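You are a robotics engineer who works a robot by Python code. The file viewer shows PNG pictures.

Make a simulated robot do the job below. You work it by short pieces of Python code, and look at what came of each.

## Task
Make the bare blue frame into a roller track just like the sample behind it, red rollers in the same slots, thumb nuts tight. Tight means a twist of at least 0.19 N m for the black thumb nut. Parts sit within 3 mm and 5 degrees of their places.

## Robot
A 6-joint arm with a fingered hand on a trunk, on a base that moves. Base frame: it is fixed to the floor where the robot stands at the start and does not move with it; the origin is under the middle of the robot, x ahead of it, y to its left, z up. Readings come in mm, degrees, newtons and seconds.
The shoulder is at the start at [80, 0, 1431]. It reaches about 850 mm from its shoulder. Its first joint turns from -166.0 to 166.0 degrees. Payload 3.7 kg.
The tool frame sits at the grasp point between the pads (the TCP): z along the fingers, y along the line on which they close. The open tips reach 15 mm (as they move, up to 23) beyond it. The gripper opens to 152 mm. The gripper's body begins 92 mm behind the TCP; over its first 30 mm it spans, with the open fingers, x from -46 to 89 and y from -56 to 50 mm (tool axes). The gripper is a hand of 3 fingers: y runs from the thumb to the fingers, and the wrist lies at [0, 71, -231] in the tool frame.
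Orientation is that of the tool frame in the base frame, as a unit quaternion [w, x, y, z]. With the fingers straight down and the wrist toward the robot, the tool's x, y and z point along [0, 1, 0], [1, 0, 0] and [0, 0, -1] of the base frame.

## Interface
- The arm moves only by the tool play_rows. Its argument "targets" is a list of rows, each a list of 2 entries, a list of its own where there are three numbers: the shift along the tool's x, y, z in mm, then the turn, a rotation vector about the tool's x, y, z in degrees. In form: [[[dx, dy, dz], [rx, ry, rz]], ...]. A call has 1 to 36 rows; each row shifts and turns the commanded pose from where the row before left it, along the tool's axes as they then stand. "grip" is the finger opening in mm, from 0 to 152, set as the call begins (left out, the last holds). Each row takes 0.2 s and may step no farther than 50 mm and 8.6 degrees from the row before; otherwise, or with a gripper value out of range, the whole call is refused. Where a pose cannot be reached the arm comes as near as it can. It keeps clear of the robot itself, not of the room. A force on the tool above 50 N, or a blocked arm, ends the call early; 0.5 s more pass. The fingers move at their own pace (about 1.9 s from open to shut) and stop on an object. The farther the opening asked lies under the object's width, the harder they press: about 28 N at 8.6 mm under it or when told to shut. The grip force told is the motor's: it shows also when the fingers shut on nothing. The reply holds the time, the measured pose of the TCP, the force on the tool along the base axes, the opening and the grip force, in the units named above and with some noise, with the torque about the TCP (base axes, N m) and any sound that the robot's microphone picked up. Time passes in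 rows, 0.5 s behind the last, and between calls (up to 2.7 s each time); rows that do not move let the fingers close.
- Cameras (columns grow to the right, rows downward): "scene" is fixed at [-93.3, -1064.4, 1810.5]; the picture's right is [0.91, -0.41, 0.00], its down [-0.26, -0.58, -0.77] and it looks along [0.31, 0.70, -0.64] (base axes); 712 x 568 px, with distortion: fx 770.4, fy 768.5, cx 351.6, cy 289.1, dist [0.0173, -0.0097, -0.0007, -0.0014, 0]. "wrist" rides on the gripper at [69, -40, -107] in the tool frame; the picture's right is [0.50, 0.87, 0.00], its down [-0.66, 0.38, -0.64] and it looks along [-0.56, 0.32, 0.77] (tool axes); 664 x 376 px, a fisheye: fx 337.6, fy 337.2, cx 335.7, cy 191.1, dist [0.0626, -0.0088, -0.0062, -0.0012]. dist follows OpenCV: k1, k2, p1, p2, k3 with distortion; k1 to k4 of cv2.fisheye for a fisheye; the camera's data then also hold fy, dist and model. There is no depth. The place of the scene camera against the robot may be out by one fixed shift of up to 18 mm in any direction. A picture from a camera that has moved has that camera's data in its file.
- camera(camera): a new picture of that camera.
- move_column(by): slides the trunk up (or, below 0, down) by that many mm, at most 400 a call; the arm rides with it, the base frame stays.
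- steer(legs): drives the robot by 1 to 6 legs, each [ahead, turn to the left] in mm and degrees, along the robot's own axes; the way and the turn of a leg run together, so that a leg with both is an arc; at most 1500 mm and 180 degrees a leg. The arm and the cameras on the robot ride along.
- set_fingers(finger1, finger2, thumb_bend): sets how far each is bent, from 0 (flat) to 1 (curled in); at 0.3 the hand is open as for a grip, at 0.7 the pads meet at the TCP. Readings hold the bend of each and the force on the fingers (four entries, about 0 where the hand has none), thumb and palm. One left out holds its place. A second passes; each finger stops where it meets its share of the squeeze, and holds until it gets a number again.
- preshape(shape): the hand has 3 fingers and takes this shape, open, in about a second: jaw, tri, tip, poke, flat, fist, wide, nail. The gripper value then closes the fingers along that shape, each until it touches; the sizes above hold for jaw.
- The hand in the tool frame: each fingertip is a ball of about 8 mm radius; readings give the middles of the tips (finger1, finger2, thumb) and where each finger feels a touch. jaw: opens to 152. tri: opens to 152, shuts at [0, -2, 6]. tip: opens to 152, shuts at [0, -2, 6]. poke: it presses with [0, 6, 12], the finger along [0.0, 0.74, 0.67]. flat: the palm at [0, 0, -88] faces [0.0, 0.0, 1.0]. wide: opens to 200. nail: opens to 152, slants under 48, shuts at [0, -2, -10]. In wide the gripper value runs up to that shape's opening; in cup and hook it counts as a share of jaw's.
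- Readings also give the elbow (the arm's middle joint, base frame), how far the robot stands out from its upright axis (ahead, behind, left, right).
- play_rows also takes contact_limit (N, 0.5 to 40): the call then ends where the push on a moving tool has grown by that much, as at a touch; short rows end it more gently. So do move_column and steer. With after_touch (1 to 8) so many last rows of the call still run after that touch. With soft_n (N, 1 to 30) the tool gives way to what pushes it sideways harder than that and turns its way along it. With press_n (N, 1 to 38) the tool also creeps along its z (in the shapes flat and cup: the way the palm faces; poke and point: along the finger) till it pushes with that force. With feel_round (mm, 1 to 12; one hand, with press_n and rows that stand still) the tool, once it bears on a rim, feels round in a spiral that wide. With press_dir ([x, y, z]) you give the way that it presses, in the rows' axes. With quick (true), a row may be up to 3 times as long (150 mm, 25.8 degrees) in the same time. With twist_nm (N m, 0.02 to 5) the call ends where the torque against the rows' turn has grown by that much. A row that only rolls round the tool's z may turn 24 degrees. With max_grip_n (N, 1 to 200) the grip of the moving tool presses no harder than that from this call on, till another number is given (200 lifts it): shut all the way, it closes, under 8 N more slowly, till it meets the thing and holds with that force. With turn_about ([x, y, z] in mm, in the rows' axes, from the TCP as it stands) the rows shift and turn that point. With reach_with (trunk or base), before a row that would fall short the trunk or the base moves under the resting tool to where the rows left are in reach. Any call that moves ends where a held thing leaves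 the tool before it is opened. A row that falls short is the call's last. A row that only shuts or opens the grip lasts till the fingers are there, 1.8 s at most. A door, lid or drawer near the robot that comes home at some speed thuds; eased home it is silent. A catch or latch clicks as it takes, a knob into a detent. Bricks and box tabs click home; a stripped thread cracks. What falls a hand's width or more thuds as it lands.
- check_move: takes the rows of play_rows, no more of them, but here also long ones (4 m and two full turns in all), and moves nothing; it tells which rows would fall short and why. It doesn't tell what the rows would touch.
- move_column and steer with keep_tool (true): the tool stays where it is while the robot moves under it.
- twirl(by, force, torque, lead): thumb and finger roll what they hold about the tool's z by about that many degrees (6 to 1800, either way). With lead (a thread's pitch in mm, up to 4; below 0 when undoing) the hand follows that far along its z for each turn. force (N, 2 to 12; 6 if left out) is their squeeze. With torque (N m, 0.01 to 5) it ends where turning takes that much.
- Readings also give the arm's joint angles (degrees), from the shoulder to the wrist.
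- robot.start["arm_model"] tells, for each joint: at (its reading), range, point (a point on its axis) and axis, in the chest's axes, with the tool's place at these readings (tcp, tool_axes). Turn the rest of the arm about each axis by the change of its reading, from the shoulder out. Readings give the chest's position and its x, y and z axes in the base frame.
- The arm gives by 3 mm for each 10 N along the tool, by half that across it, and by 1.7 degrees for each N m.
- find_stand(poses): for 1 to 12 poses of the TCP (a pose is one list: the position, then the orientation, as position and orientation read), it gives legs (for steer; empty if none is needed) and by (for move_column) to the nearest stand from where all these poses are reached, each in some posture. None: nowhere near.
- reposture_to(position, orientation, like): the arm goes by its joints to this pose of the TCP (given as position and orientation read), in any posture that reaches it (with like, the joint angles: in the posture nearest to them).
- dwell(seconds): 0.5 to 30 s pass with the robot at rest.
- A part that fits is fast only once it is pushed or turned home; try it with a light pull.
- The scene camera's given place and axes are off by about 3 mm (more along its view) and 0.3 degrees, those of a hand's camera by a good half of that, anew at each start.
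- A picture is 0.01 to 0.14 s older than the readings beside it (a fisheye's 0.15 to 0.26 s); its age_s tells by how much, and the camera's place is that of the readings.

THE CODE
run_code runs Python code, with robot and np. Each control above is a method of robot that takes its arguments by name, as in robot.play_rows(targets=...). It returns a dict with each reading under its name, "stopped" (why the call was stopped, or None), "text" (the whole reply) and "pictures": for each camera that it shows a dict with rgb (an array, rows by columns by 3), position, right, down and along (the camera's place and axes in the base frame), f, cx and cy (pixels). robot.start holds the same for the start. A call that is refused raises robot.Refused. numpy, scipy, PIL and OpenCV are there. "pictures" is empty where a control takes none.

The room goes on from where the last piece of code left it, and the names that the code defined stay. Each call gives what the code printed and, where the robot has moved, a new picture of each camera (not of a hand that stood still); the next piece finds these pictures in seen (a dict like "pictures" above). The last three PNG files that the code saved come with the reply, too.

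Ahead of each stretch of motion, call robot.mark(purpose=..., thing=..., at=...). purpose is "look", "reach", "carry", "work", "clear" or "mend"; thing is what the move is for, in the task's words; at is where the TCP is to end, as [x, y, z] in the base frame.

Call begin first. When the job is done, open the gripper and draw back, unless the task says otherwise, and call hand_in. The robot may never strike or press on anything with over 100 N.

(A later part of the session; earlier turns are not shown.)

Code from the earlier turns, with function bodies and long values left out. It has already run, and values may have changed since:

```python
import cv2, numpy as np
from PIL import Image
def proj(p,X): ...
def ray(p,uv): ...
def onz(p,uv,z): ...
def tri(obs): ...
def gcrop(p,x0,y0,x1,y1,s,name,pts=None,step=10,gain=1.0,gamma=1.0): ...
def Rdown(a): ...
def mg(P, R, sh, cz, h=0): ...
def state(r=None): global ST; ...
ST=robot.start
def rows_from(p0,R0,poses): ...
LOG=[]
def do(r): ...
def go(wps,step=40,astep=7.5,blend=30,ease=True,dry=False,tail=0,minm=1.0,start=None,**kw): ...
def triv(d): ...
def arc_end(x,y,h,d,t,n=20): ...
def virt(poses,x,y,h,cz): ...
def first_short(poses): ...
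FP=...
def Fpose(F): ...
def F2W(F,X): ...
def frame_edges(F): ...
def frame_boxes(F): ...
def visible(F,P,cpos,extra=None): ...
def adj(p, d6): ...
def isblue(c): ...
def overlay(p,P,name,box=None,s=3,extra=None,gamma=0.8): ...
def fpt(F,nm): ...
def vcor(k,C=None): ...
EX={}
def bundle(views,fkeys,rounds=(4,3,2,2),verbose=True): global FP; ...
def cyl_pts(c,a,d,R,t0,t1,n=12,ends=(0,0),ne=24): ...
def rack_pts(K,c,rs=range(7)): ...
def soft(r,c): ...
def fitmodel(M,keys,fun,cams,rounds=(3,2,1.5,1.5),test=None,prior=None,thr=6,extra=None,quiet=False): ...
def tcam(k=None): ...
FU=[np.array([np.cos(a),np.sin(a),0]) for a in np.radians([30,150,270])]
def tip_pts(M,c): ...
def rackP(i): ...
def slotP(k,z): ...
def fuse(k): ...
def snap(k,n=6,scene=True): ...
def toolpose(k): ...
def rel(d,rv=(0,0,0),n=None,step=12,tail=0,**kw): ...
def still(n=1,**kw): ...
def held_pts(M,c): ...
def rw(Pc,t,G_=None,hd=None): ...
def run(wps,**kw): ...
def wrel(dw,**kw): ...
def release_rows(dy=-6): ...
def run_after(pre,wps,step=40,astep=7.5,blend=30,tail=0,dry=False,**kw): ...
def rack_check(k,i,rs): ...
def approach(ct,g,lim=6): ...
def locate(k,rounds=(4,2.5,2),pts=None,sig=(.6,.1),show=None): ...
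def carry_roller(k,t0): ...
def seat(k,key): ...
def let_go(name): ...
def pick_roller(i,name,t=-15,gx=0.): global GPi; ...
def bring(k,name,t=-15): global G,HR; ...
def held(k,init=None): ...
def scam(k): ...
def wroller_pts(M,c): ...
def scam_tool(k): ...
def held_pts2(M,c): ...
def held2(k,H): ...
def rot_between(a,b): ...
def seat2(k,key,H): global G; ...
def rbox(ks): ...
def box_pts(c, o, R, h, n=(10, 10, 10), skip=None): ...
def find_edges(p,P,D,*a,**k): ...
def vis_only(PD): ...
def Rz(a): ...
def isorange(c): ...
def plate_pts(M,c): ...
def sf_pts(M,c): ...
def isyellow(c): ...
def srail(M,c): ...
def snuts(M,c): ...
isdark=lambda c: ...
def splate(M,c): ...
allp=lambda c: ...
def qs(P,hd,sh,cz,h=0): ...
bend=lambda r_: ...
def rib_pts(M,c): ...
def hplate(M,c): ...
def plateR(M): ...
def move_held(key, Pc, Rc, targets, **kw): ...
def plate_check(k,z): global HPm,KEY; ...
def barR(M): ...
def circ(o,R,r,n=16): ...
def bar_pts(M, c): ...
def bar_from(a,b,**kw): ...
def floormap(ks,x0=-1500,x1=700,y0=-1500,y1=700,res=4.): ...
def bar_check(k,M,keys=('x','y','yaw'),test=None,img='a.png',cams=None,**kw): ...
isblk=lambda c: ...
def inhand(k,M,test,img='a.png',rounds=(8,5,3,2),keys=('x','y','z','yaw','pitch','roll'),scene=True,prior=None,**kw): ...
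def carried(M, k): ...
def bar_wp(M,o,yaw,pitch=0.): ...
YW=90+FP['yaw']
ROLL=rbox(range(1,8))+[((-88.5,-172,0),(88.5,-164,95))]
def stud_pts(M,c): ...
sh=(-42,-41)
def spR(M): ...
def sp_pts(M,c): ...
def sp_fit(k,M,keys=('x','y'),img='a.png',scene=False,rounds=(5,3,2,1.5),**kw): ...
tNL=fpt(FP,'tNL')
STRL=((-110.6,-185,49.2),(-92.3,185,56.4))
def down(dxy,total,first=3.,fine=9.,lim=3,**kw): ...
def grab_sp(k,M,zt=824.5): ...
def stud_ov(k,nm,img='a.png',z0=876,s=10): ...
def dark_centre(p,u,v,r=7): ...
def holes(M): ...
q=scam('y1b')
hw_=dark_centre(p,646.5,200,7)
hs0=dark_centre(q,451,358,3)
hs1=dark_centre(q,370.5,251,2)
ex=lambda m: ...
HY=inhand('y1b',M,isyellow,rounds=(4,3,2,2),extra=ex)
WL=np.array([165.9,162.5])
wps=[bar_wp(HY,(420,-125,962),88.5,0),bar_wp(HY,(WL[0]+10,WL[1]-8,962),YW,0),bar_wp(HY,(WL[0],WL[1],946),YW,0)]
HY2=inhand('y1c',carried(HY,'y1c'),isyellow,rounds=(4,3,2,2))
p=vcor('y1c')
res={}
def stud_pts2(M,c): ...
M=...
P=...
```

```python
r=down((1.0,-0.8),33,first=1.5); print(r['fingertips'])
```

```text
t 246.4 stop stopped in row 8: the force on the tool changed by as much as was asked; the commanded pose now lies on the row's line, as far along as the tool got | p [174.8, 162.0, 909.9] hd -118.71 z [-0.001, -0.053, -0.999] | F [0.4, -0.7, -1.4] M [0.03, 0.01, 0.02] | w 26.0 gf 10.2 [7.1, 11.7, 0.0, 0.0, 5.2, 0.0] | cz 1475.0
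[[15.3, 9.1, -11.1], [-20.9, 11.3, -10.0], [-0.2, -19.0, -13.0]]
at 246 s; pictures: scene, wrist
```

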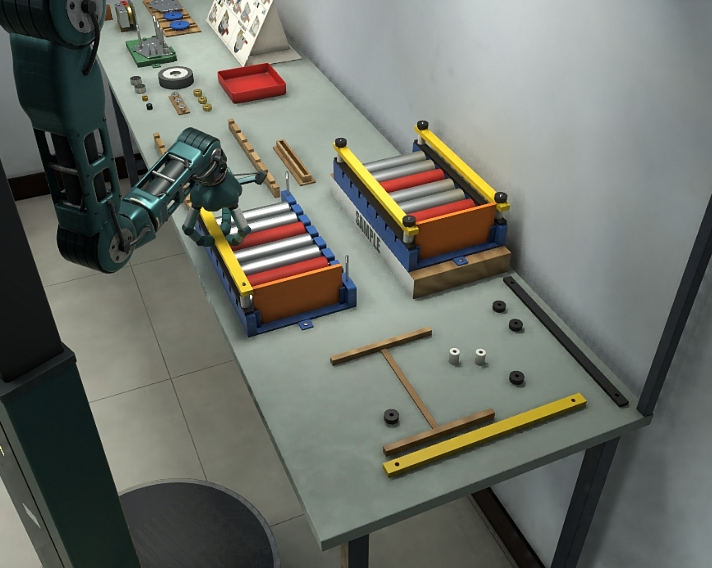

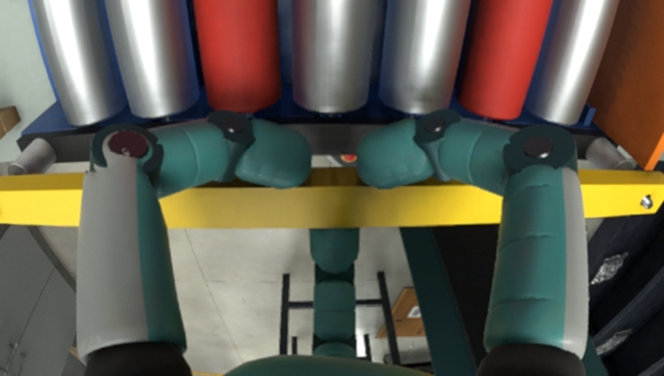

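```python
snap('y1d'); EX['y1d']=ROLL+[STRL,((-112,-186,94),(-90,186,108))]
locate('y1d')
HY3=inhand('y1d',carried(HY2,'y1d'),isyellow,rounds=(4,3,2,2)); print(holes(HY3))
p=vcor('y1d'); q=scam('y1d')
a=gcrop(p,0,130,90,230,7,None,gamma=0.7); b=gcrop(p,574,130,664,230,7,None,gamma=0.7); Image.fromarray(np.hstack([a,b])).save('a.png')
a=gcrop(q,170,170,230,240,10,None,gamma=0.7); b=gcrop(q,220,260,280,330,10,None,gamma=0.7); Image.fromarray(np.hstack([a,b])).save('b.png')
print(LOG[-1]['ft_force'])
```

```text
y1d cam-read [-0.05  1.42  0.2 ] [-0.08  0.09  0.13]
y1d edges 28 med 0.19 view [ 0.17 -0.1   0.21 -0.    0.04 -0.02]
 n 93 med 0.28; n 133 med 0.18;
{'x': (166.55, 0.1), 'y': (163.25, 0.24), 'z': (925.41, 0.12), 'yaw': (89.27, 0.05), 'pitch': (0.01, 0.05), 'roll': (-0.33, 0.25)}
in tool [ -7.15   3.98 -15.63]
[[164.43  -2.04 925.38]
 [168.67 328.53 925.44]]
[0.4, -0.7, -1.4]
at 246 s; pictures: a.png, b.png
```

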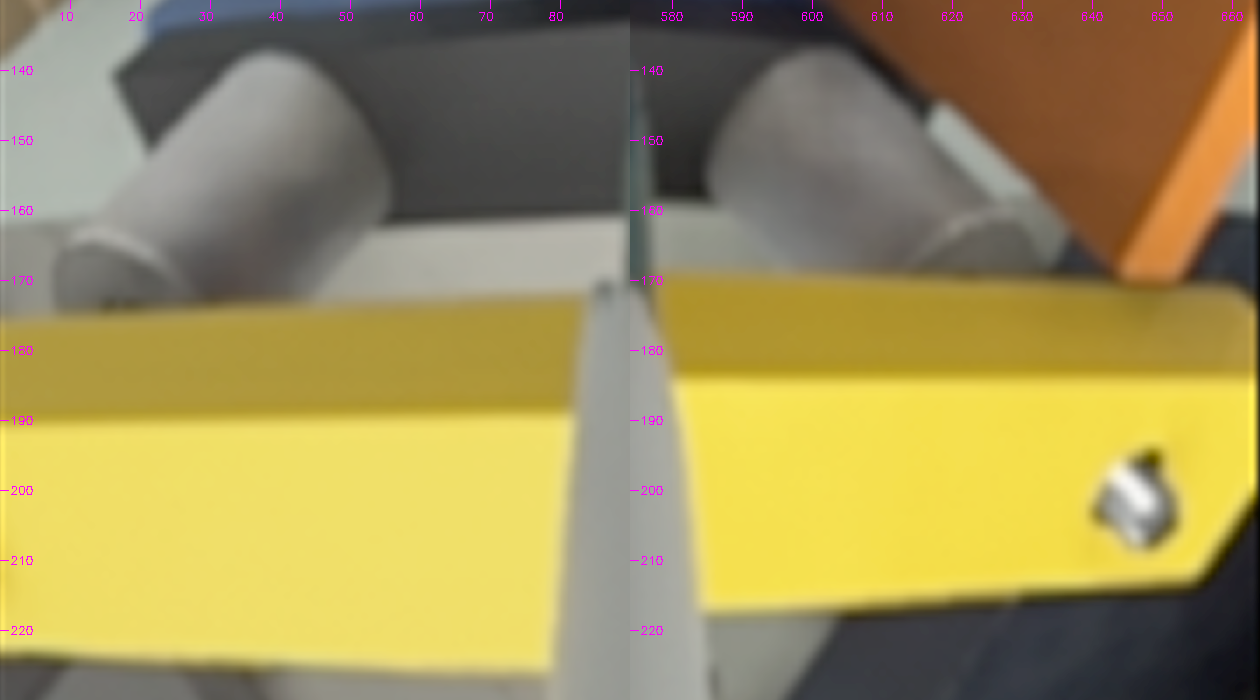

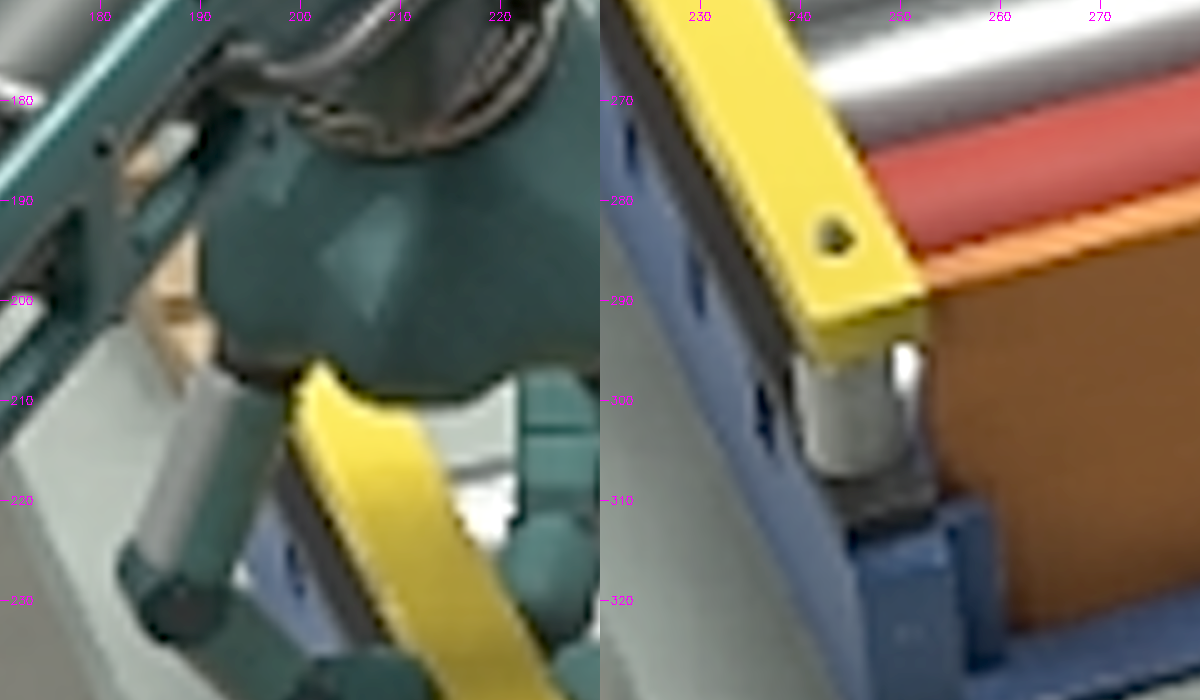

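```python
r=down((-0.3,-0.7),14,first=1,fine=9,lim=4); print(r['fingertips'],r['touch'])
```

```text
t 248.2 stop stopped in row 5: the force on the tool changed by as much as was asked; the commanded pose now lies on the row's line, as far along as the tool got | p [175.3, 161.7, 898.2] hd -118.71 z [-0.001, -0.053, -0.999] | F [0.1, 0.0, 0.4] M [-0.01, 0.04, 0.05] | w 26.0 gf 10.4 [7.7, 12.1, 0.1, 0.0, 5.2, 0.0] | cz 1475.0
[[15.3, 9.1, -11.1], [-20.9, 11.3, -10.0], [0.7, -17.8, -11.7]] [[9.4, 11.4, -6.6], [-15.2, 9.3, -10.1], [-5.4, -14.6, -10.5]]
at 248 s; pictures: scene, wrist
```

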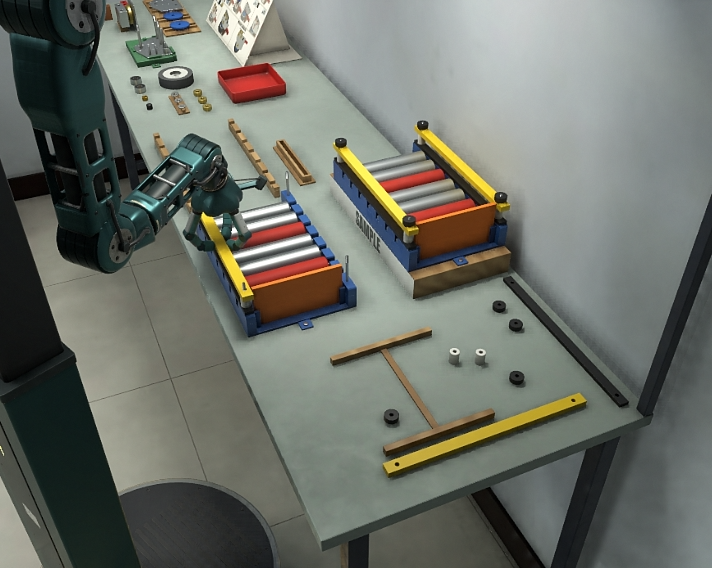

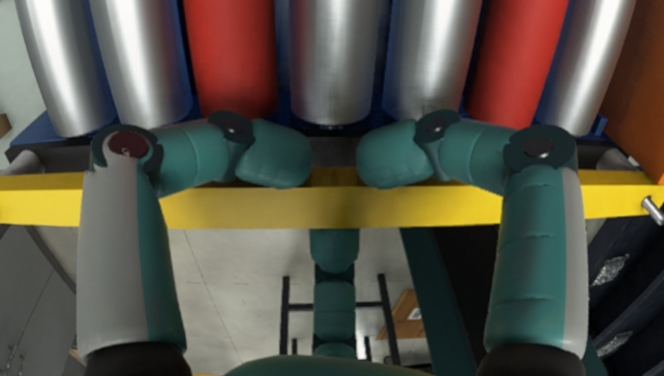

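```python
p,R=state()
for hd in (180,190,200,210,220): print(hd,mg((308,-316,821),Rdown(hd),sh,1475,22.4))
R200=Rdown(200)
wps=[((p[0],p[1],950),R),((275,-40,955),Rdown(232)),((308,-300,890),R200),((308,-316,865),R200),((308,-316,845),R200)]
go(wps,dry=2,blend=25,step=45)
```

```text
180 (30.010718989299356, array([ 66.95,  21.13,  50.01,  38.02, -47.07, 114.94]))
190 (25.809516823755928, array([ 68.09,  23.61,  45.81,  42.  , -52.52, 102.98]))
200 (20.166292687759416, array([ 68.93,  26.8 ,  40.17,  44.27, -57.64,  91.98]))
210 (12.12046483241415, array([ 69.45,  31.08,  32.12,  45.35, -61.71,  81.07]))
220 (-99, None)
[175. 162. 913.] tilt 3 [-18. -10. 111.  13. -65. 157.]
[177. 157. 942.] tilt 3 [-17. -10. 117.  13. -72. 157.]
[196. 119. 951.] tilt 2 [ -6. -11. 120.  18. -75. 150.]
[216.  79. 952.] tilt 2 [  5. -11. 120.  24. -78. 141.]
[236.  39. 953.] tilt 1 [ 16.  -9. 118.  28. -82. 133.]
[256.  -1. 954.] tilt 1 [ 26.  -6. 116.  32. -86. 127.]
[274. -43. 953.] tilt 0 [ 34.  -3. 112.  35. -88. 122.]
[281. -86. 944.] tilt 0 [ 42.  -1. 108.  36. -88. 119.]
[ 286. -129.  933.] tilt 0 [ 48.   1. 103.  36. -87. 116.]
[ 292. -172.  922.] tilt 0 [ 54.   4.  96.  37. -85. 114.]
[ 297. -216.  911.] tilt 0 [ 59.   8.  89.  37. -82. 112.]
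[ 303. -259.  900.] tilt 0 [ 64.  13.  81.  37. -78. 111.]
[ 308. -301.  885.] tilt 0 [ 67.  18.  69.  38. -73. 108.]
[ 308. -316.  860.] tilt 0 [ 69.  22.  58.  40. -67. 102.]
[ 308. -316.  845.] tilt 0 [ 69.  23.  52.  41. -64.  99.]
rows 15 audit (14.7, 11.3, 1132)
at 248 s; pictures: none, as the robot has not moved
```

```python
robot.mark(purpose='clear',thing='yellow rail',at=[p[0],p[1],940])
r=still(3,grip=43); print(r['finger forces'])
robot.mark(purpose='reach',thing='black thumb nut',at=[308,-316,821])
r=run(wps,blend=25,step=45,tail=2)
snap('n1a')
gcrop(vcor('n1a'),280,90,390,200,9,'a.png',gamma=0.45)
```

```text
t 249.5 stop None | p [174.8, 161.6, 898.0] hd -118.93 z [-0.002, -0.055, -0.998] | F [0.8, 0.0, 1.2] M [-0.03, -0.01, 0.01] | w 42.8 gf 0.1 [0.0, 0.0, 0.1, 0.1, 0.0, 0.0] | cz 1475.0
[0.0, 0.0, 0.1, 0.1, 0.0, 0.0]
rows 15 audit (14.7, 11.3, 1132)
t 253.4 stop None | p [308.7, -315.5, 843.4] hd -160.21 z [-0.002, 0.001, -1.0] | F [-0.3, 0.1, -0.4] M [-0.04, 0.03, -0.02] | w 42.8 gf 0.0 [0.0, 0.0, 0.0, 0.1, 0.0, 0.0] | cz 1475.0
n1a cam-read [-0.25  1.11  0.07] [-0.08  0.12  0.09]
at 253 s; pictures: scene, wrist, a.png
```

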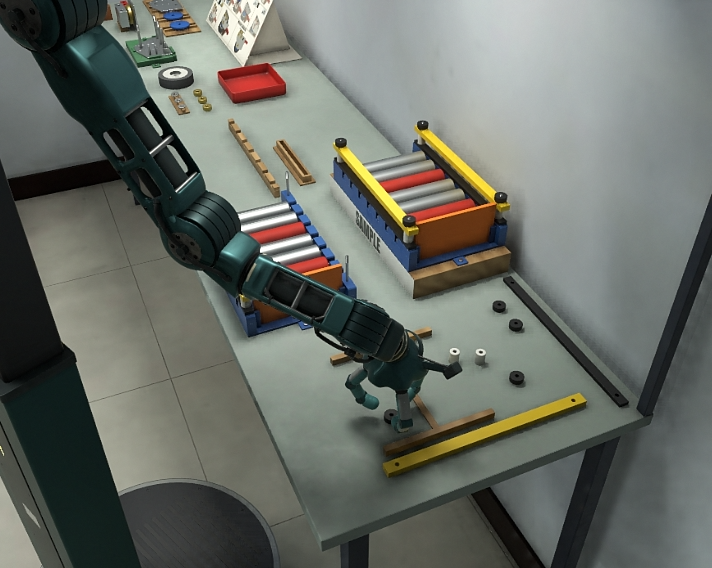

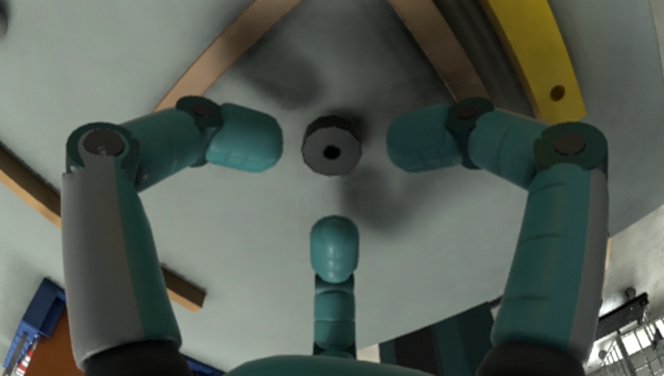

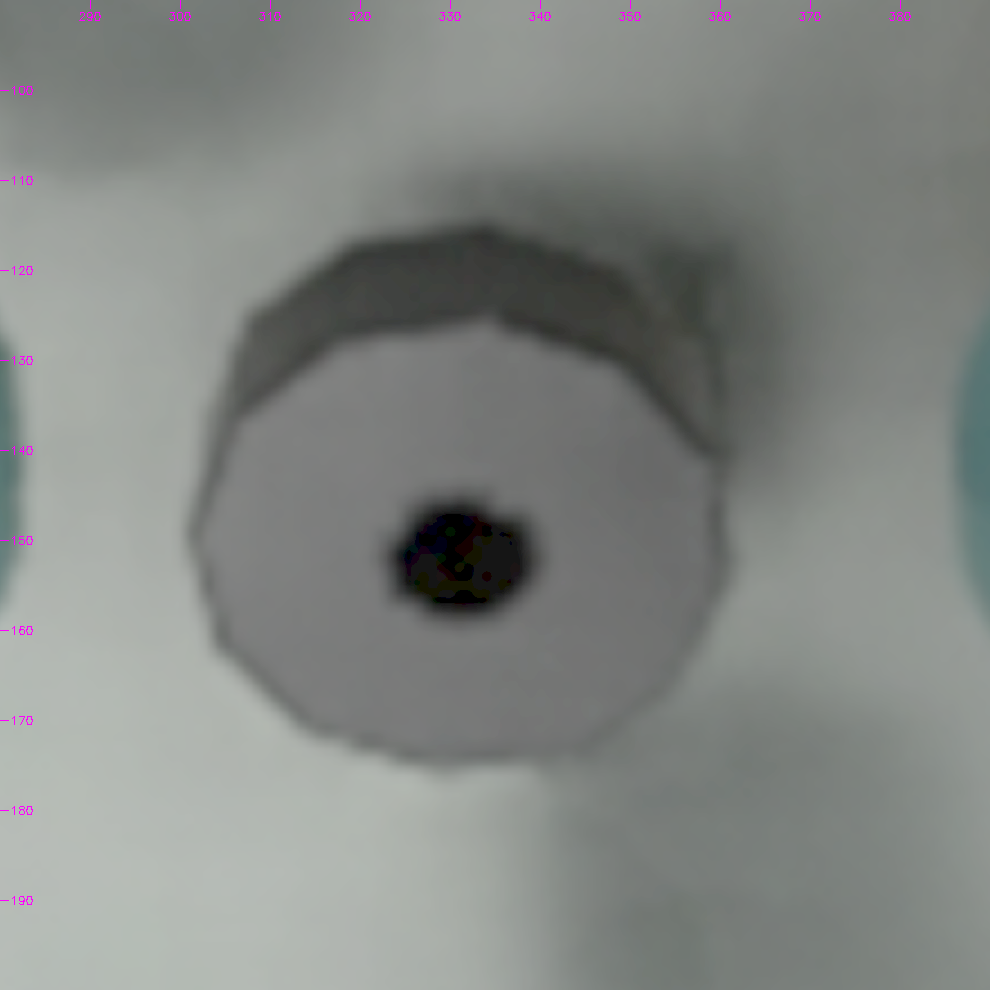

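```python
def nut_pts(M,c):
    R=spR(M); o=np.array([M['x'],M['y'],M['z']]); c=np.array(c,float)
    a=np.radians(M['ph']+30*np.arange(13)); Vx=o+M['r']*(np.outer(np.cos(a),R[:,0])+np.outer(np.sin(a),R[:,1]))
    P=[];D=[]
    for i in range(12):
        d=Vx[i+1]-Vx[i]; mid=(Vx[i]+Vx[i+1])/2; front=(c-mid)@(mid-o)>0
        for t in (.25,.5,.75):
            P.append(Vx[i]+d*t); D.append(d/np.linalg.norm(d))
            P.append(Vx[i]+d*t-R[:,2]*M['h']); D.append(d/np.linalg.norm(d) if front else np.full(3,np.nan))
    Pc,Dc=circ(o,R,M['rh'],12)
    return np.vstack([P,Pc]),np.vstack([D,Dc])
def nut_fit(k,M,keys=('x','y','ph'),img='a.png',extra_cams=(),rounds=(5,3,2,1.5),findph=True,**kw):
    p=vcor(k)
    if findph:
        best=None
        for ph in (0,10,20):
            m=fitmodel(dict(M,ph=ph),['x','y','ph'],nut_pts,[p],rounds=rounds,thr=2,quiet=True); i,uv,n=m['_ed'][0]
            e=np.mean(np.minimum(np.abs(((proj(p,nut_pts(m,p['position'])[0][i])-uv)*n).sum(1)),1.5))
            if best is None or e<best[0]: best=(e,m)
        M=best[1]
    M=fitmodel(M,list(keys),nut_pts,[p]+list(extra_cams),rounds=rounds[1:],thr=2,**kw)
    overlay(p,vis_only(nut_pts(M,p['position'])),img,extra=M['_ed'][0][1],gamma=0.5)
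    p_,R_=toolpose(k); M['_g']=R_.T@(np.array([M[a] for a in 'xyz'])-p_); print('in tool',M['_g']); return M
p=vcor('n1a'); q=scam('y1d')
hn=dark_centre(q,391.5,414,2); print(hn)
X,e=tri([(p,(331,152)),(q,hn)]); print(X,e)
N1=nut_fit('n1a',dict(x=X[0],y=X[1],z=X[2],r=12.5,h=9,rh=3,ph=0),keys=('x','y','z','ph','r','h','rh'),extra_cams=[q],prior={'z':3})
a=gcrop(q,375,400,410,435,18,None,gamma=0.45,pts=proj(q,vis_only(nut_pts(N1,q['position'])))); b=gcrop(q,393,205,428,240,18,None,gamma=0.45)
Image.fromarray(np.hstack([a,b])).save('b.png')
```

```text
[391.06 414.09]
[ 308.26 -313.41  830.74] [array([ 0.9, -1.8]), array([-0.3, -0.4])]
 n 63 med 0.24; n 66 med 0.74;
{'x': (307.55, 0.12), 'y': (-312.45, 0.13), 'z': (830.67, 0.25), 'ph': (13.43, 1.69), 'r': (12.91, 0.06), 'h': (10.2, 0.24), 'rh': (3.49, 0.08)}
in tool [-2.68  0.1  12.77]
at 253 s; pictures: a.png, b.png
```

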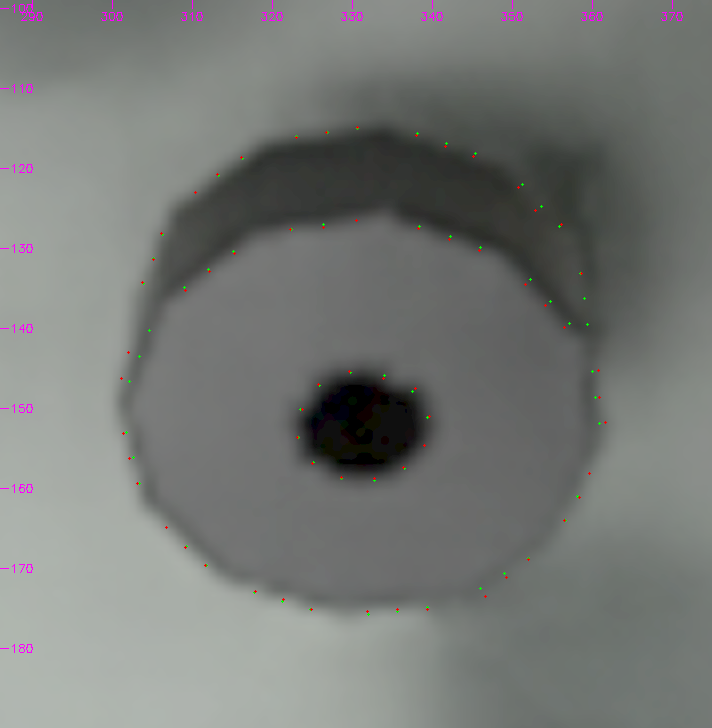

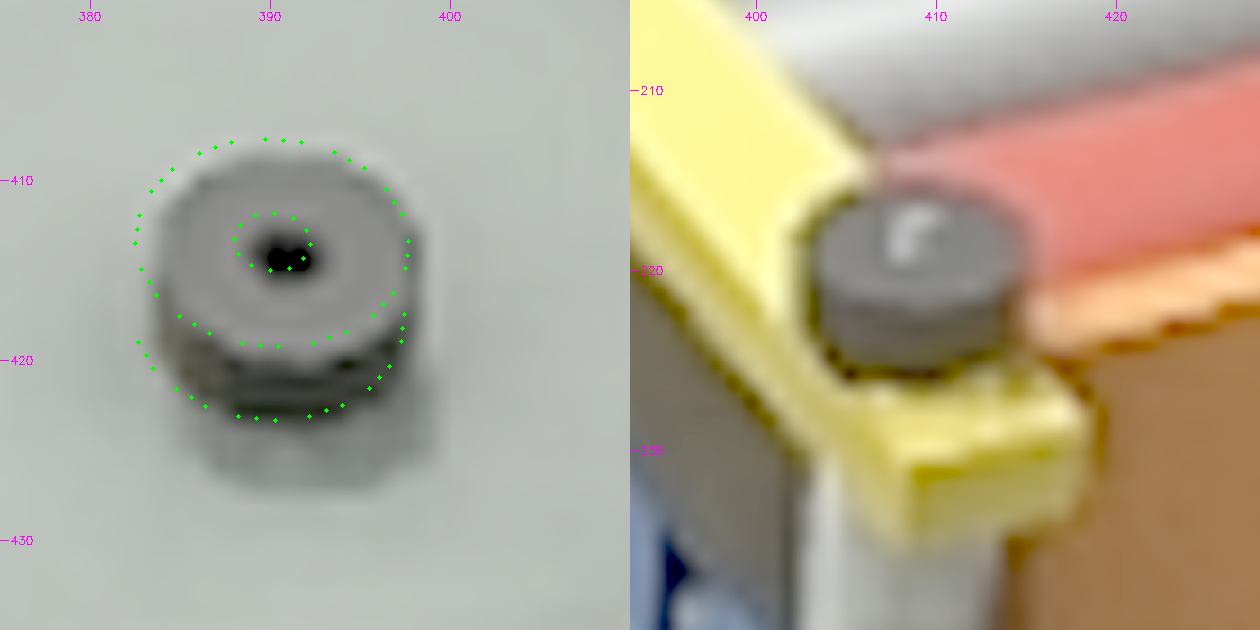

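```python
N1=nut_fit('n1a',dict(N1,z=829.9,h=10),keys=('x','y','ph','r','h','rh'),img='b.png')
t=tcam(); p=vcor('n1a')
def on_finger(uv,i,off):
    # ray from tool-frame camera meets the plane parallel to finger i, offset toward the camera
    v=ray(t,uv)[0]; o=np.array(t['position']); n=np.cross(FU[i],[0,0,1.]); n*=np.sign(n@o)
    s=(off-n@o)/(n@v); X=o+s*v; return round(X@FU[i],1),round(X[2],1)
print('hub',on_finger((199,108),2,9.5),on_finger((467,110),0,9.5),'mid',on_finger((103,143),2,10),on_finger((566,144),0,10), ST['fingertips'])
g=gcrop(p,130,0,600,130,3,'a.png',gamma=0.7)
for z in (826,832,835): print(z,onz(p,[(160,108),(270,0),(303,0),(215,85),(388,0),(450,95),(420,0),(487,92)],z)[:,:2].round(0).tolist())
```

```text
n 63 med 0.22;
{'x': (307.15, 0.06), 'y': (-312.05, 0.06), 'ph': (13.58, 1.69), 'r': (12.98, 0.05), 'h': (10.27, 0.24), 'rh': (3.52, 0.08)}
in tool [-3.2   0.34 13.54]
hub (np.float64(52.7), np.float64(-17.6)) (np.float64(51.7), np.float64(-18.4)) mid (np.float64(67.3), np.float64(-48.7)) (np.float64(67.2), np.float64(-49.3)) [[26.5, 14.9, -10.1], [-26.3, 14.9, -9.5], [-0.1, -30.0, -10.1]]
826 [[372.0, -270.0], [369.0, -336.0], [361.0, -345.0], [361.0, -297.0], [342.0, -368.0], [296.0, -366.0], [335.0, -377.0], [287.0, -380.0]]
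832 [[372.0, -275.0], [369.0, -338.0], [361.0, -346.0], [361.0, -300.0], [343.0, -368.0], [299.0, -366.0], [336.0, -376.0], [291.0, -379.0]]
835 [[372.0, -277.0], [369.0, -339.0], [361.0, -346.0], [361.0, -301.0], [344.0, -368.0], [301.0, -366.0], [337.0, -376.0], [293.0, -379.0]]
at 253 s; pictures: b.png, a.png
```

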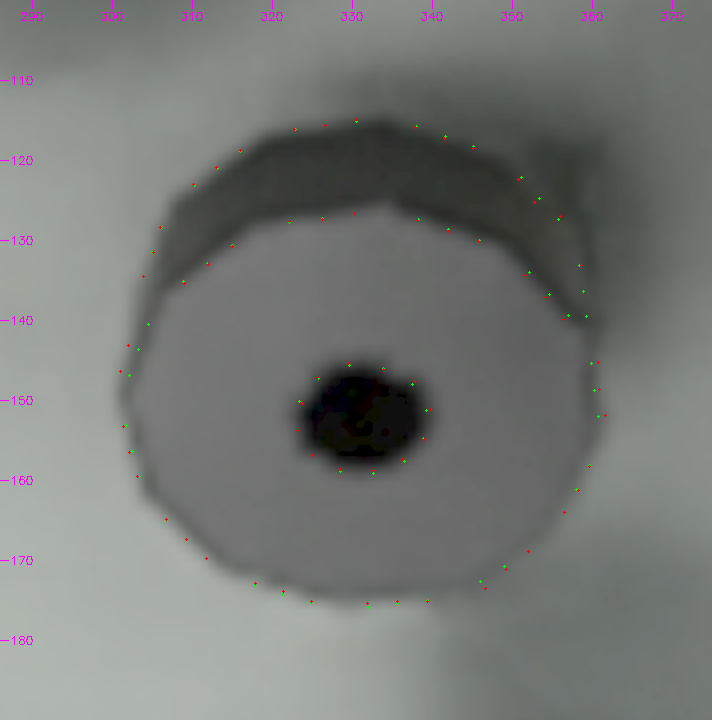

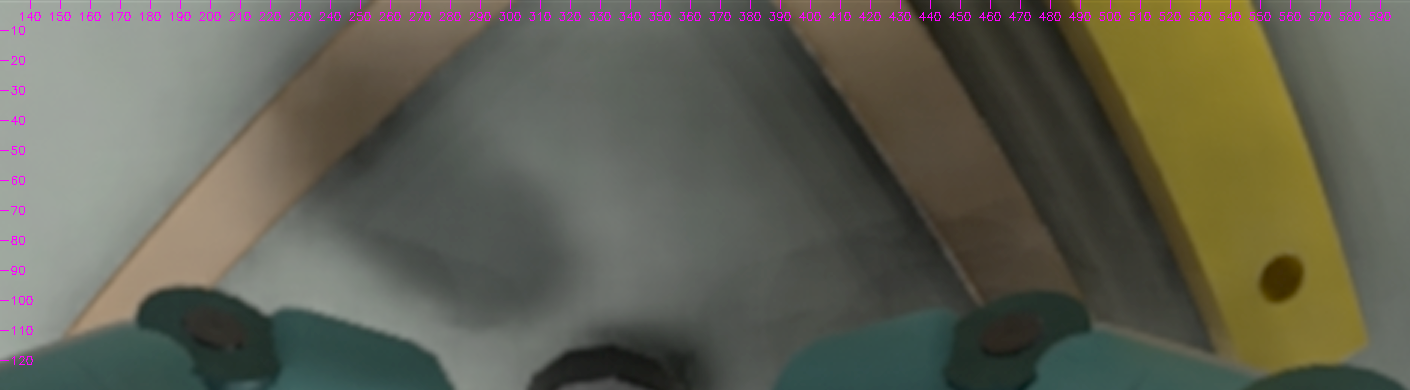

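```python
p_,R_=toolpose('n1a'); Rn=Rdown(178.5)
c=np.array([N1['x'],N1['y']+0.5])
ps=[(np.r_[p_[:2]+(c-p_[:2])*f,p_[2]-13*f],Rdown(200-21.5*f)) for f in (1/3,2/3,1)]
r=do(robot.play_rows(targets=rows_from(p_,R_,ps),grip=36))
r=wrel((0,0,-14),step=5,contact_limit=3)
print(r['finger forces'])
```

```text
t 254.4 stop None | p [307.8, -313.1, 832.0] hd -181.46 z [0.006, -0.003, -1.0] | F [-0.2, -0.7, -0.5] M [0.03, -0.02, 0.02] | w 36.3 gf 0.0 [0.1, 0.0, 0.0, 0.1, 0.0, 0.0] | cz 1475.0
t 255.5 stop None | p [307.4, -312.1, 817.4] hd -181.13 z [0.006, -0.003, -1.0] | F [-0.5, -1.0, 1.1] M [0.0, -0.01, 0.02] | w 36.3 gf 0.2 [0.0, 0.8, 0.1, 0.1, 0.0, 0.0] | cz 1475.6
[0.0, 0.8, 0.1, 0.1, 0.0, 0.0]
at 255 s; pictures: scene, wrist
```

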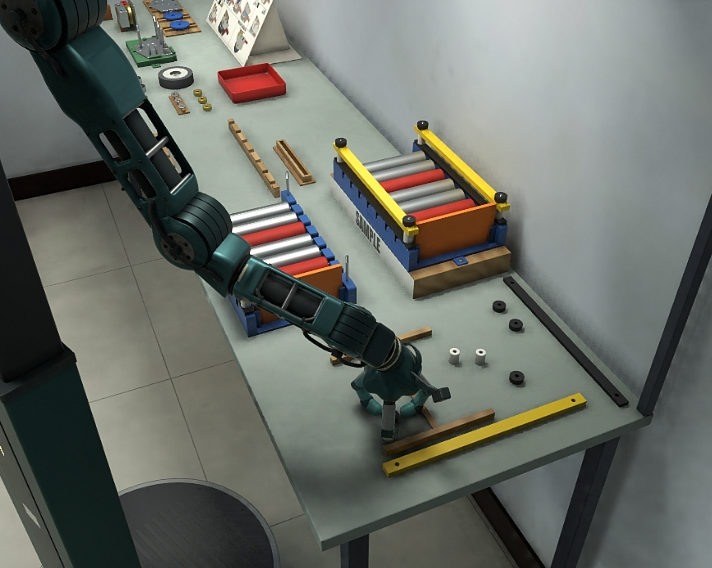

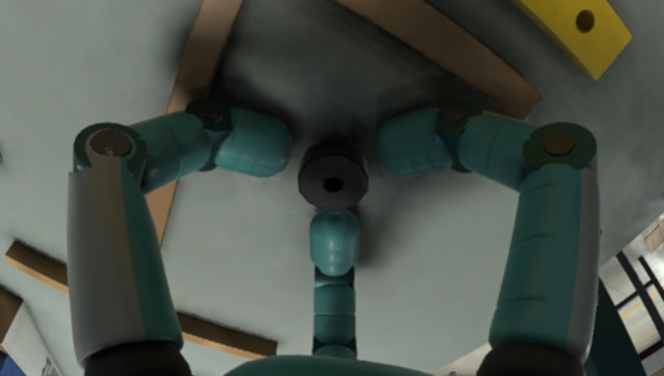

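```python
r=still(5,grip=0,max_grip_n=6,press_n=3); print(r['fingertips'],r['touch'])
assert 20<r['gripper_width']<28
robot.mark(purpose='carry',thing='black thumb nut',at=[tNL[0],tNL[1],926])
r=wrel((0,0,24),step=8,tail=1); print(r['fingertips'],r['touch'])
snap('n1b',scene=False)
tp=toolpose('n1b')
N1b=nut_fit('n1b',dict(N1,x=tp[0][0],y=tp[0][1],z=tp[0][2]+12.5,tx=0,ty=0),keys=('x','y','z','ph','tx','ty'),prior={'z':1,'tx':3,'ty':3})
```

```text
t 257.4 stop None | p [306.2, -311.4, 818.0] hd -181.13 z [0.006, -0.003, -1.0] | F [0.0, 0.7, 3.0] M [-0.01, -0.01, -0.01] | w 21.5 gf 6.3 [5.9, 5.9, 0.0, 0.1, 5.1, 0.0] | cz 1475.6
[[16.9, 8.9, -10.0], [-15.2, 9.0, -9.6], [1.0, -18.8, -9.6]] [[12.2, 6.0, -8.7], [-12.2, 5.0, -9.4], [-0.2, -13.7, -10.0]]
t 258.4 stop None | p [306.4, -312.2, 840.1] hd -181.13 z [0.0, 0.003, -1.0] | F [-0.1, 0.1, -0.9] M [-0.01, -0.03, -0.02] | w 21.0 gf 5.8 [4.4, 4.4, 0.0, 0.1, 4.6, 0.0] | cz 1475.6
[[16.9, 8.9, -10.0], [-15.2, 9.0, -9.6], [1.0, -18.8, -9.6]] [[10.5, 5.3, -10.7], [-11.2, 3.6, -10.2], [0.6, -13.5, -9.8]]
n1b cam-read [-1.51  1.06 -0.9 ] [-0.1   0.06  0.01]
 n 40 med 0.13;
{'x': (306.12, 0.13), 'y': (-310.29, 0.22), 'z': (852.73, 0.33), 'ph': (-8.64, 1.88), 'tx': (-0.27, 0.72), 'ty': (0.42, 0.59)}
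in tool [ -1.42  -0.43 -13.08]
at 258 s; pictures: scene, wrist, a.png
```

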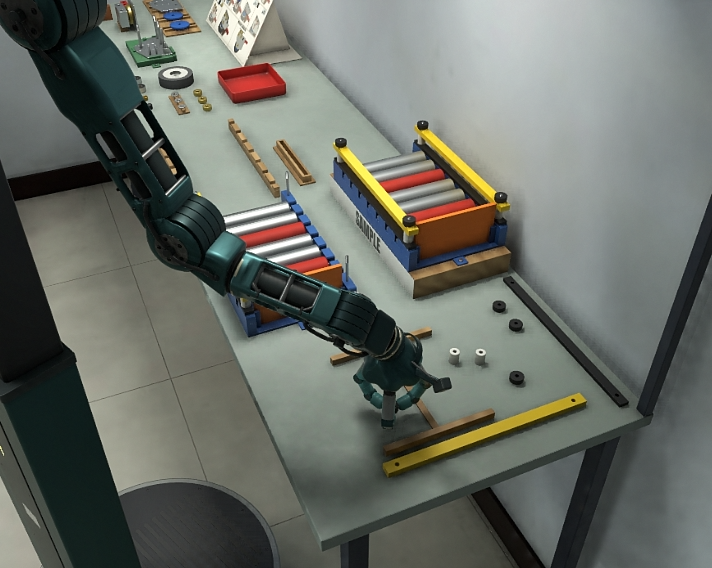

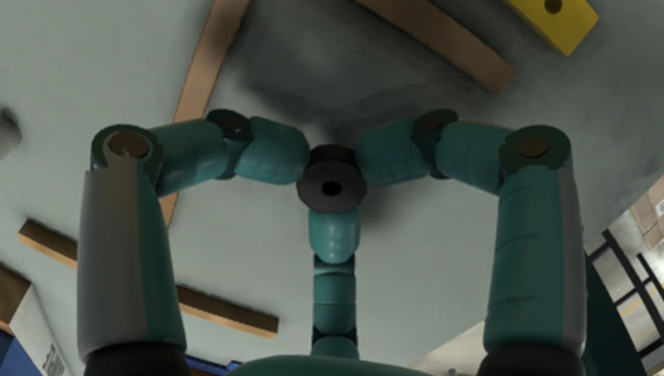

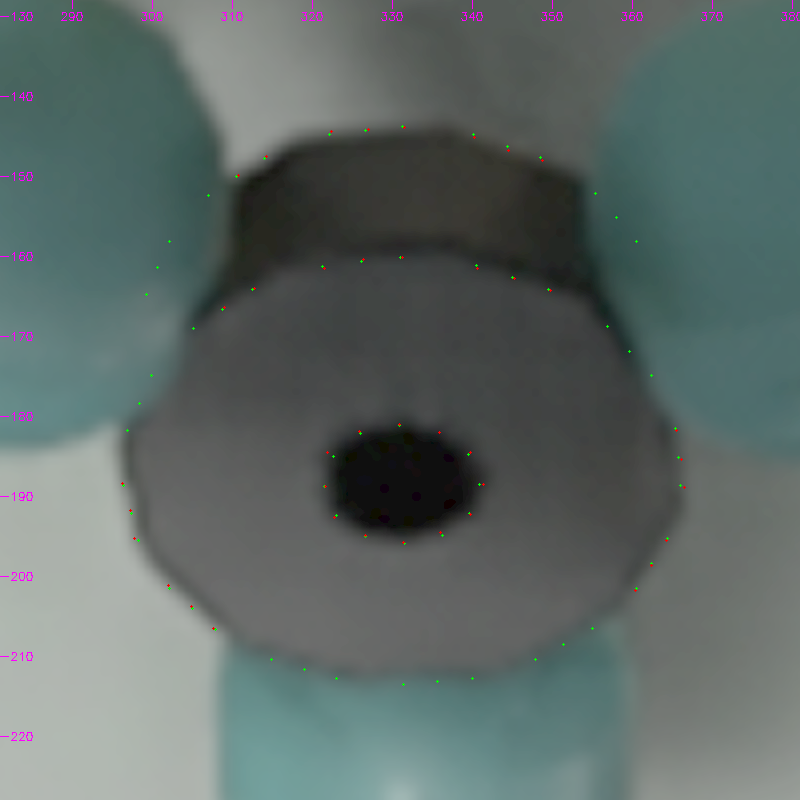

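```python
for z in (927,913):
    for hd in range(130,330,15):
        m,q=mg((tNL[0],tNL[1],z),Rdown(hd),sh,1475.6,22.4); print(z,hd,round(m),None if q is None else q.round(0))
print(ST['joint angles'],ST['joints allow a turn about the tool\'s z of'])
```

```text
927 130 23 [  -8.  -19.  120.  -39.  -92. -105.]
927 145 25 [  -6.  -22.  122.  -35.  -81. -117.]
927 160 23 [  -2.  -25.  124.  -28.  -70. -133.]
927 175 18 [   4.  -27.  125.  -17.  -62. -154.]
927 190 -7 [  12.  -27.  125.   -1.  -58. -179.]
927 205 17 [ 19. -27. 125.  16. -61. 155.]
927 220 23 [ 25. -25. 124.  28. -70. 134.]
927 235 25 [ 29. -22. 122.  35. -80. 118.]
927 250 24 [ 31. -19. 120.  39. -91. 106.]
927 265 13 [  32.  -16.  118.   41. -102.   95.]
927 280 4 [  31.  -13.  115.   41. -111.   84.]
927 295 -5 [  29.  -10.  113.   39. -120.   74.]
927 310 -12 [  26.   -8.  111.   36. -127.   62.]
927 325 -19 [  23.   -6.  109.   30. -134.   50.]
913 130 25 [  -8.  -19.  117.  -39.  -90. -103.]
913 145 28 [  -6.  -22.  119.  -36.  -79. -116.]
913 160 26 [  -2.  -25.  121.  -29.  -68. -132.]
913 175 19 [   4.  -27.  122.  -17.  -59. -153.]
913 190 -7 [  12.  -27.  122.   -1.  -55. -179.]
913 205 18 [ 19. -27. 122.  16. -58. 154.]
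913 220 26 [ 25. -25. 121.  28. -67. 133.]
913 235 28 [ 29. -22. 119.  35. -78. 117.]
913 250 26 [ 31. -19. 117.  39. -89. 104.]
913 265 16 [ 32. -16. 115.  41. -99.  93.]
913 280 6 [  31.  -13.  113.   40. -109.   82.]
913 295 -2 [  29.  -10.  110.   38. -117.   72.]
913 310 -10 [  26.   -8.  108.   34. -125.   60.]
913 325 -16 [  23.   -6.  106.   29. -131.   48.]
[66.3, 17.9, 0.0, 59.9, 33.9, -51.6, 121.9] [30.0, -60.0]
at 258 s; pictures: none, as the robot has not moved
```

```python
def okq(P,hd,sh,cz,h=0,m0=2):
    m,q=mg(P,Rdown(hd),sh,cz,h); return q is not None and m>m0 and q[1]>-21
def ranges(P,sh,cz,h=0,st=4):
    a=np.arange(0,360,st); ok=np.array([okq(P,x,sh,cz,h) for x in a]); out=[];i=0
    if ok.all() or not ok.any(): return ok.all()
    s=int(np.where(~ok)[0][0]); a=np.roll(a,-s); ok=np.roll(ok,-s); cur=None
    for x,o in zip(np.r_[a,a[0]],np.r_[ok,False]):
        if o: cur=[int(x),int(x)] if cur is None else [cur[0],int(x)]
        elif cur: out.append((cur[0],cur[1],(cur[1]-cur[0])%360)); cur=None
    return out
for d in (200,230,260,300,350,400,440,480,520):
    print(d,ranges((d,0,920),(0,0),1478))
```

```text
200 [(88, 120, 32), (240, 272, 32)]
230 [(84, 144, 60), (216, 276, 60)]
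260 [(84, 172, 88), (188, 276, 88)]
300 [(80, 172, 92), (188, 280, 92)]
350 [(76, 172, 96), (188, 284, 96)]
400 [(64, 172, 108), (188, 296, 108)]
440 [(16, 172, 156), (188, 344, 156)]
480 [(72, 172, 100), (188, 288, 100)]
520 [(104, 172, 68), (188, 256, 68)]
at 258 s; pictures: none, as the robot has not moved
```

```python
p,R=state(); R245=Rdown(245)
g=N1b['_g']; tgt=np.r_[tNL[:2]+[0.3,0]-(R245@g)[:2],933]
wps=[((p[0]-5,p[1]+20,880),Rdown(185)),((205,-75,950),Rdown(236)),((tgt[0],tgt[1],950),R245),(tgt,R245)]
go(wps,dry=2,blend=22,step=40)
r=run(wps,blend=22,step=40,tail=2)
snap('n1c')
RAILL=((-112,-186,82.6),(-90.8,186,94))
EX['n1c']=ROLL+[STRL,RAILL]
gcrop(vcor('n1c'),0,0,664,376,2,'a.png',gamma=0.6,step=20)
```

```text
[ 305. -307.  851.] tilt 0 [ 66.  17.  64.  33. -55. 122.]
[ 302. -294.  872.] tilt 0 [ 66.  14.  73.  33. -61. 123.]
[ 290. -267.  888.] tilt 0 [ 64.  10.  82.  33. -69. 121.]
[ 277. -237.  898.] tilt 0 [ 63.   6.  89.  35. -75. 118.]
[ 264. -208.  907.] tilt 0 [ 61.   2.  96.  36. -80. 116.]
[ 251. -178.  917.] tilt 0 [ 59.  -1. 102.  37. -85. 113.]
[ 238. -149.  926.] tilt 0 [ 56.  -5. 107.  38. -89. 112.]
[ 225. -119.  936.] tilt 0 [ 53.  -7. 112.  39. -93. 110.]
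[212. -90. 945.] tilt 0 [ 48. -10. 117.  39. -96. 109.]
[195. -57. 950.] tilt 0 [ 43. -14. 121.  39. -96. 110.]
[177. -25. 950.] tilt 0 [ 36. -17. 124.  39. -94. 111.]
[166.  -5. 945.] tilt 0 [ 31. -20. 124.  38. -91. 112.]
[165.  -4. 933.] tilt 0 [ 30. -20. 122.  38. -89. 111.]
rows 13 audit (18.7, 9.6, 1133)
rows 13 audit (18.7, 9.6, 1133)
t 261.9 stop None | p [166.4, -4.6, 933.3] hd -115.43 z [0.003, -0.005, -1.0] | F [0.9, 0.0, 0.1] M [0.0, 0.01, -0.01] | w 21.3 gf 5.6 [4.0, 4.2, 0.0, 0.0, 4.9, 0.0] | cz 1475.6
n1c cam-read [-1.5   1.74 -1.14] [ 0.13 -0.05  0.05]
at 262 s; pictures: scene, wrist, a.png
```

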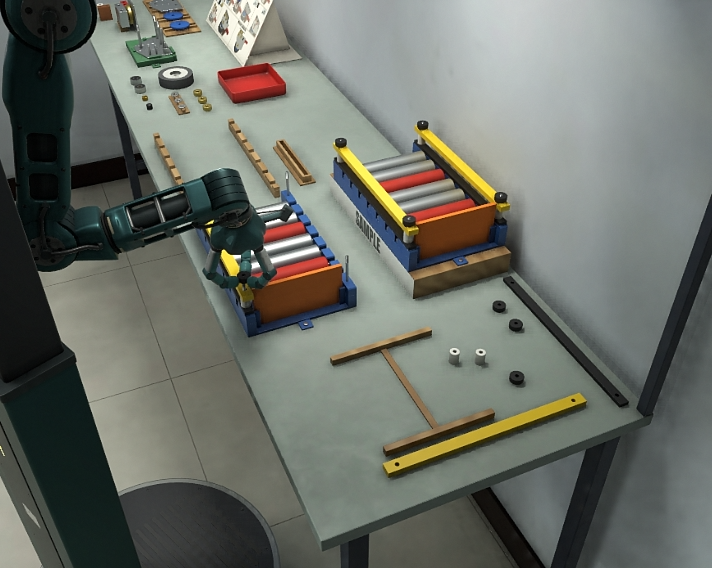

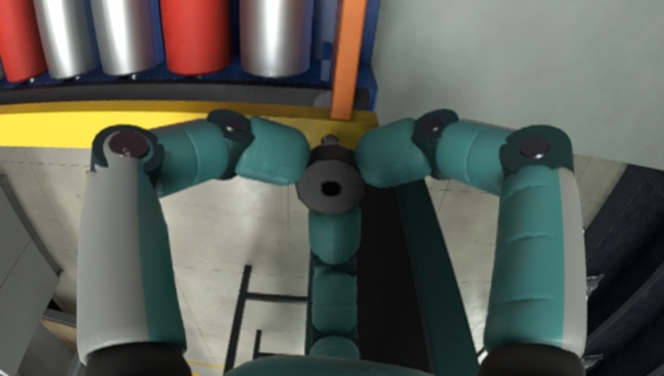

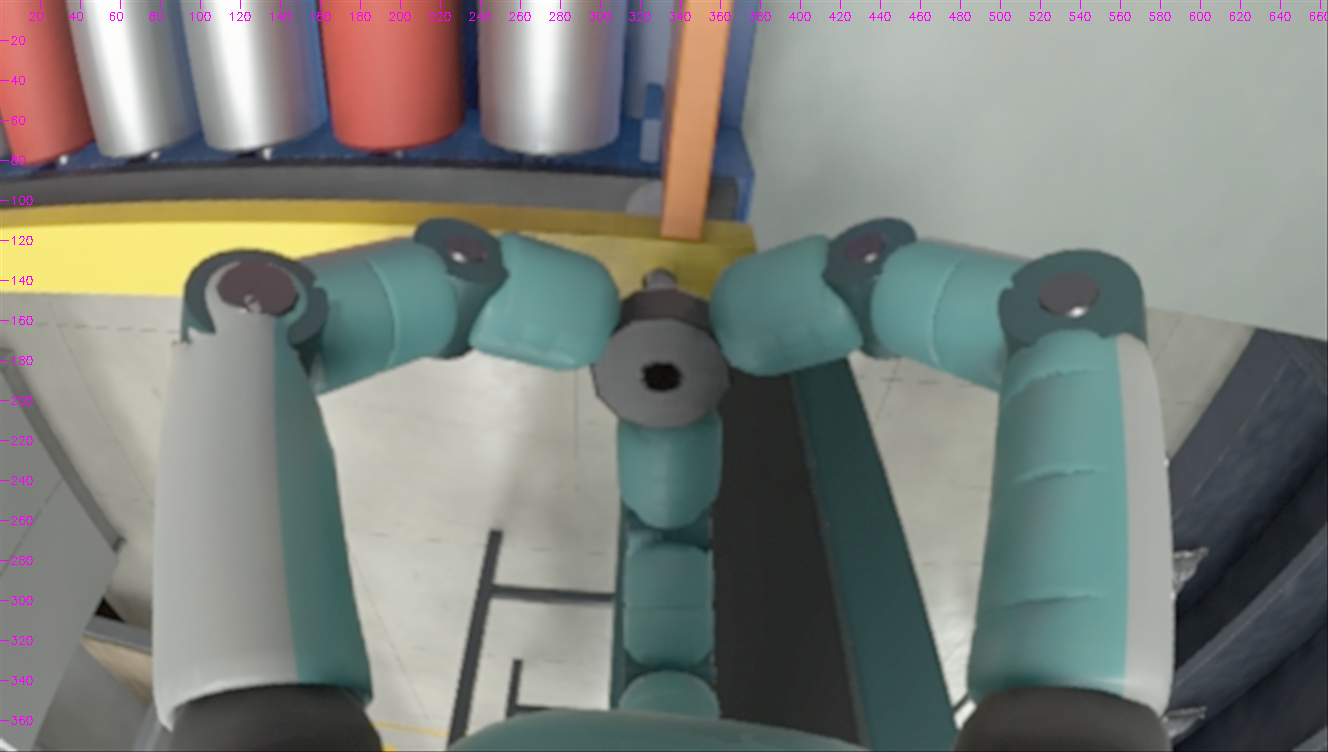

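```python
locate('n1c'); tp=toolpose('n1c'); print(tp[0])
o=tp[0]+tp[1]@N1b['_g']
N1c=nut_fit('n1c',dict(N1,x=o[0],y=o[1],z=o[2],tx=0,ty=0),keys=('x','y','z','ph','tx','ty'),prior={'z':.5,'tx':3,'ty':3},img='b.png')
p=vcor('n1c')
RL=dict(HY3,x=165.9,y=162.5,z=913.7,yaw=YW,pitch=0,roll=0)
P=np.vstack([cyl_pts(p['position'],(tNL[0],tNL[1],913.7),(0,0,1),3,0,15.4,n=8,ends=(1,2))[0],circ(np.r_[tNL[:2],913.7],np.eye(3),3.5)[0],vis_only(bar_pts(RL,p['position']))])
overlay(p,P,'a.png',(280,90,390,200),9,gamma=0.6)
q=scam('n1c'); u=proj(q,[tNL])[0].astype(int)
P=np.vstack([vis_only(nut_pts(N1c,q['position'])),cyl_pts(q['position'],(tNL[0],tNL[1],913.7),(0,0,1),3,0,15)[0]])
overlay(q,P,'c.png',(u[0]-25,u[1]-25,u[0]+25,u[1]+25),16,gamma=0.6)
```

```text
n1c edges 31 med 0.14 view [ 0.16  0.21  0.16 -0.03  0.02  0.02]
[165.36  -3.96 932.78]
 n 39 med 0.17;
{'x': (163.65, 0.24), 'y': (-2.53, 0.08), 'z': (945.1, 0.32), 'ph': (25.04, 2.03), 'tx': (0.4, 0.58), 'ty': (-0.29, 1.0)}
in tool [ -2.1   -0.53 -12.34]
at 262 s; pictures: b.png, a.png, c.png
```

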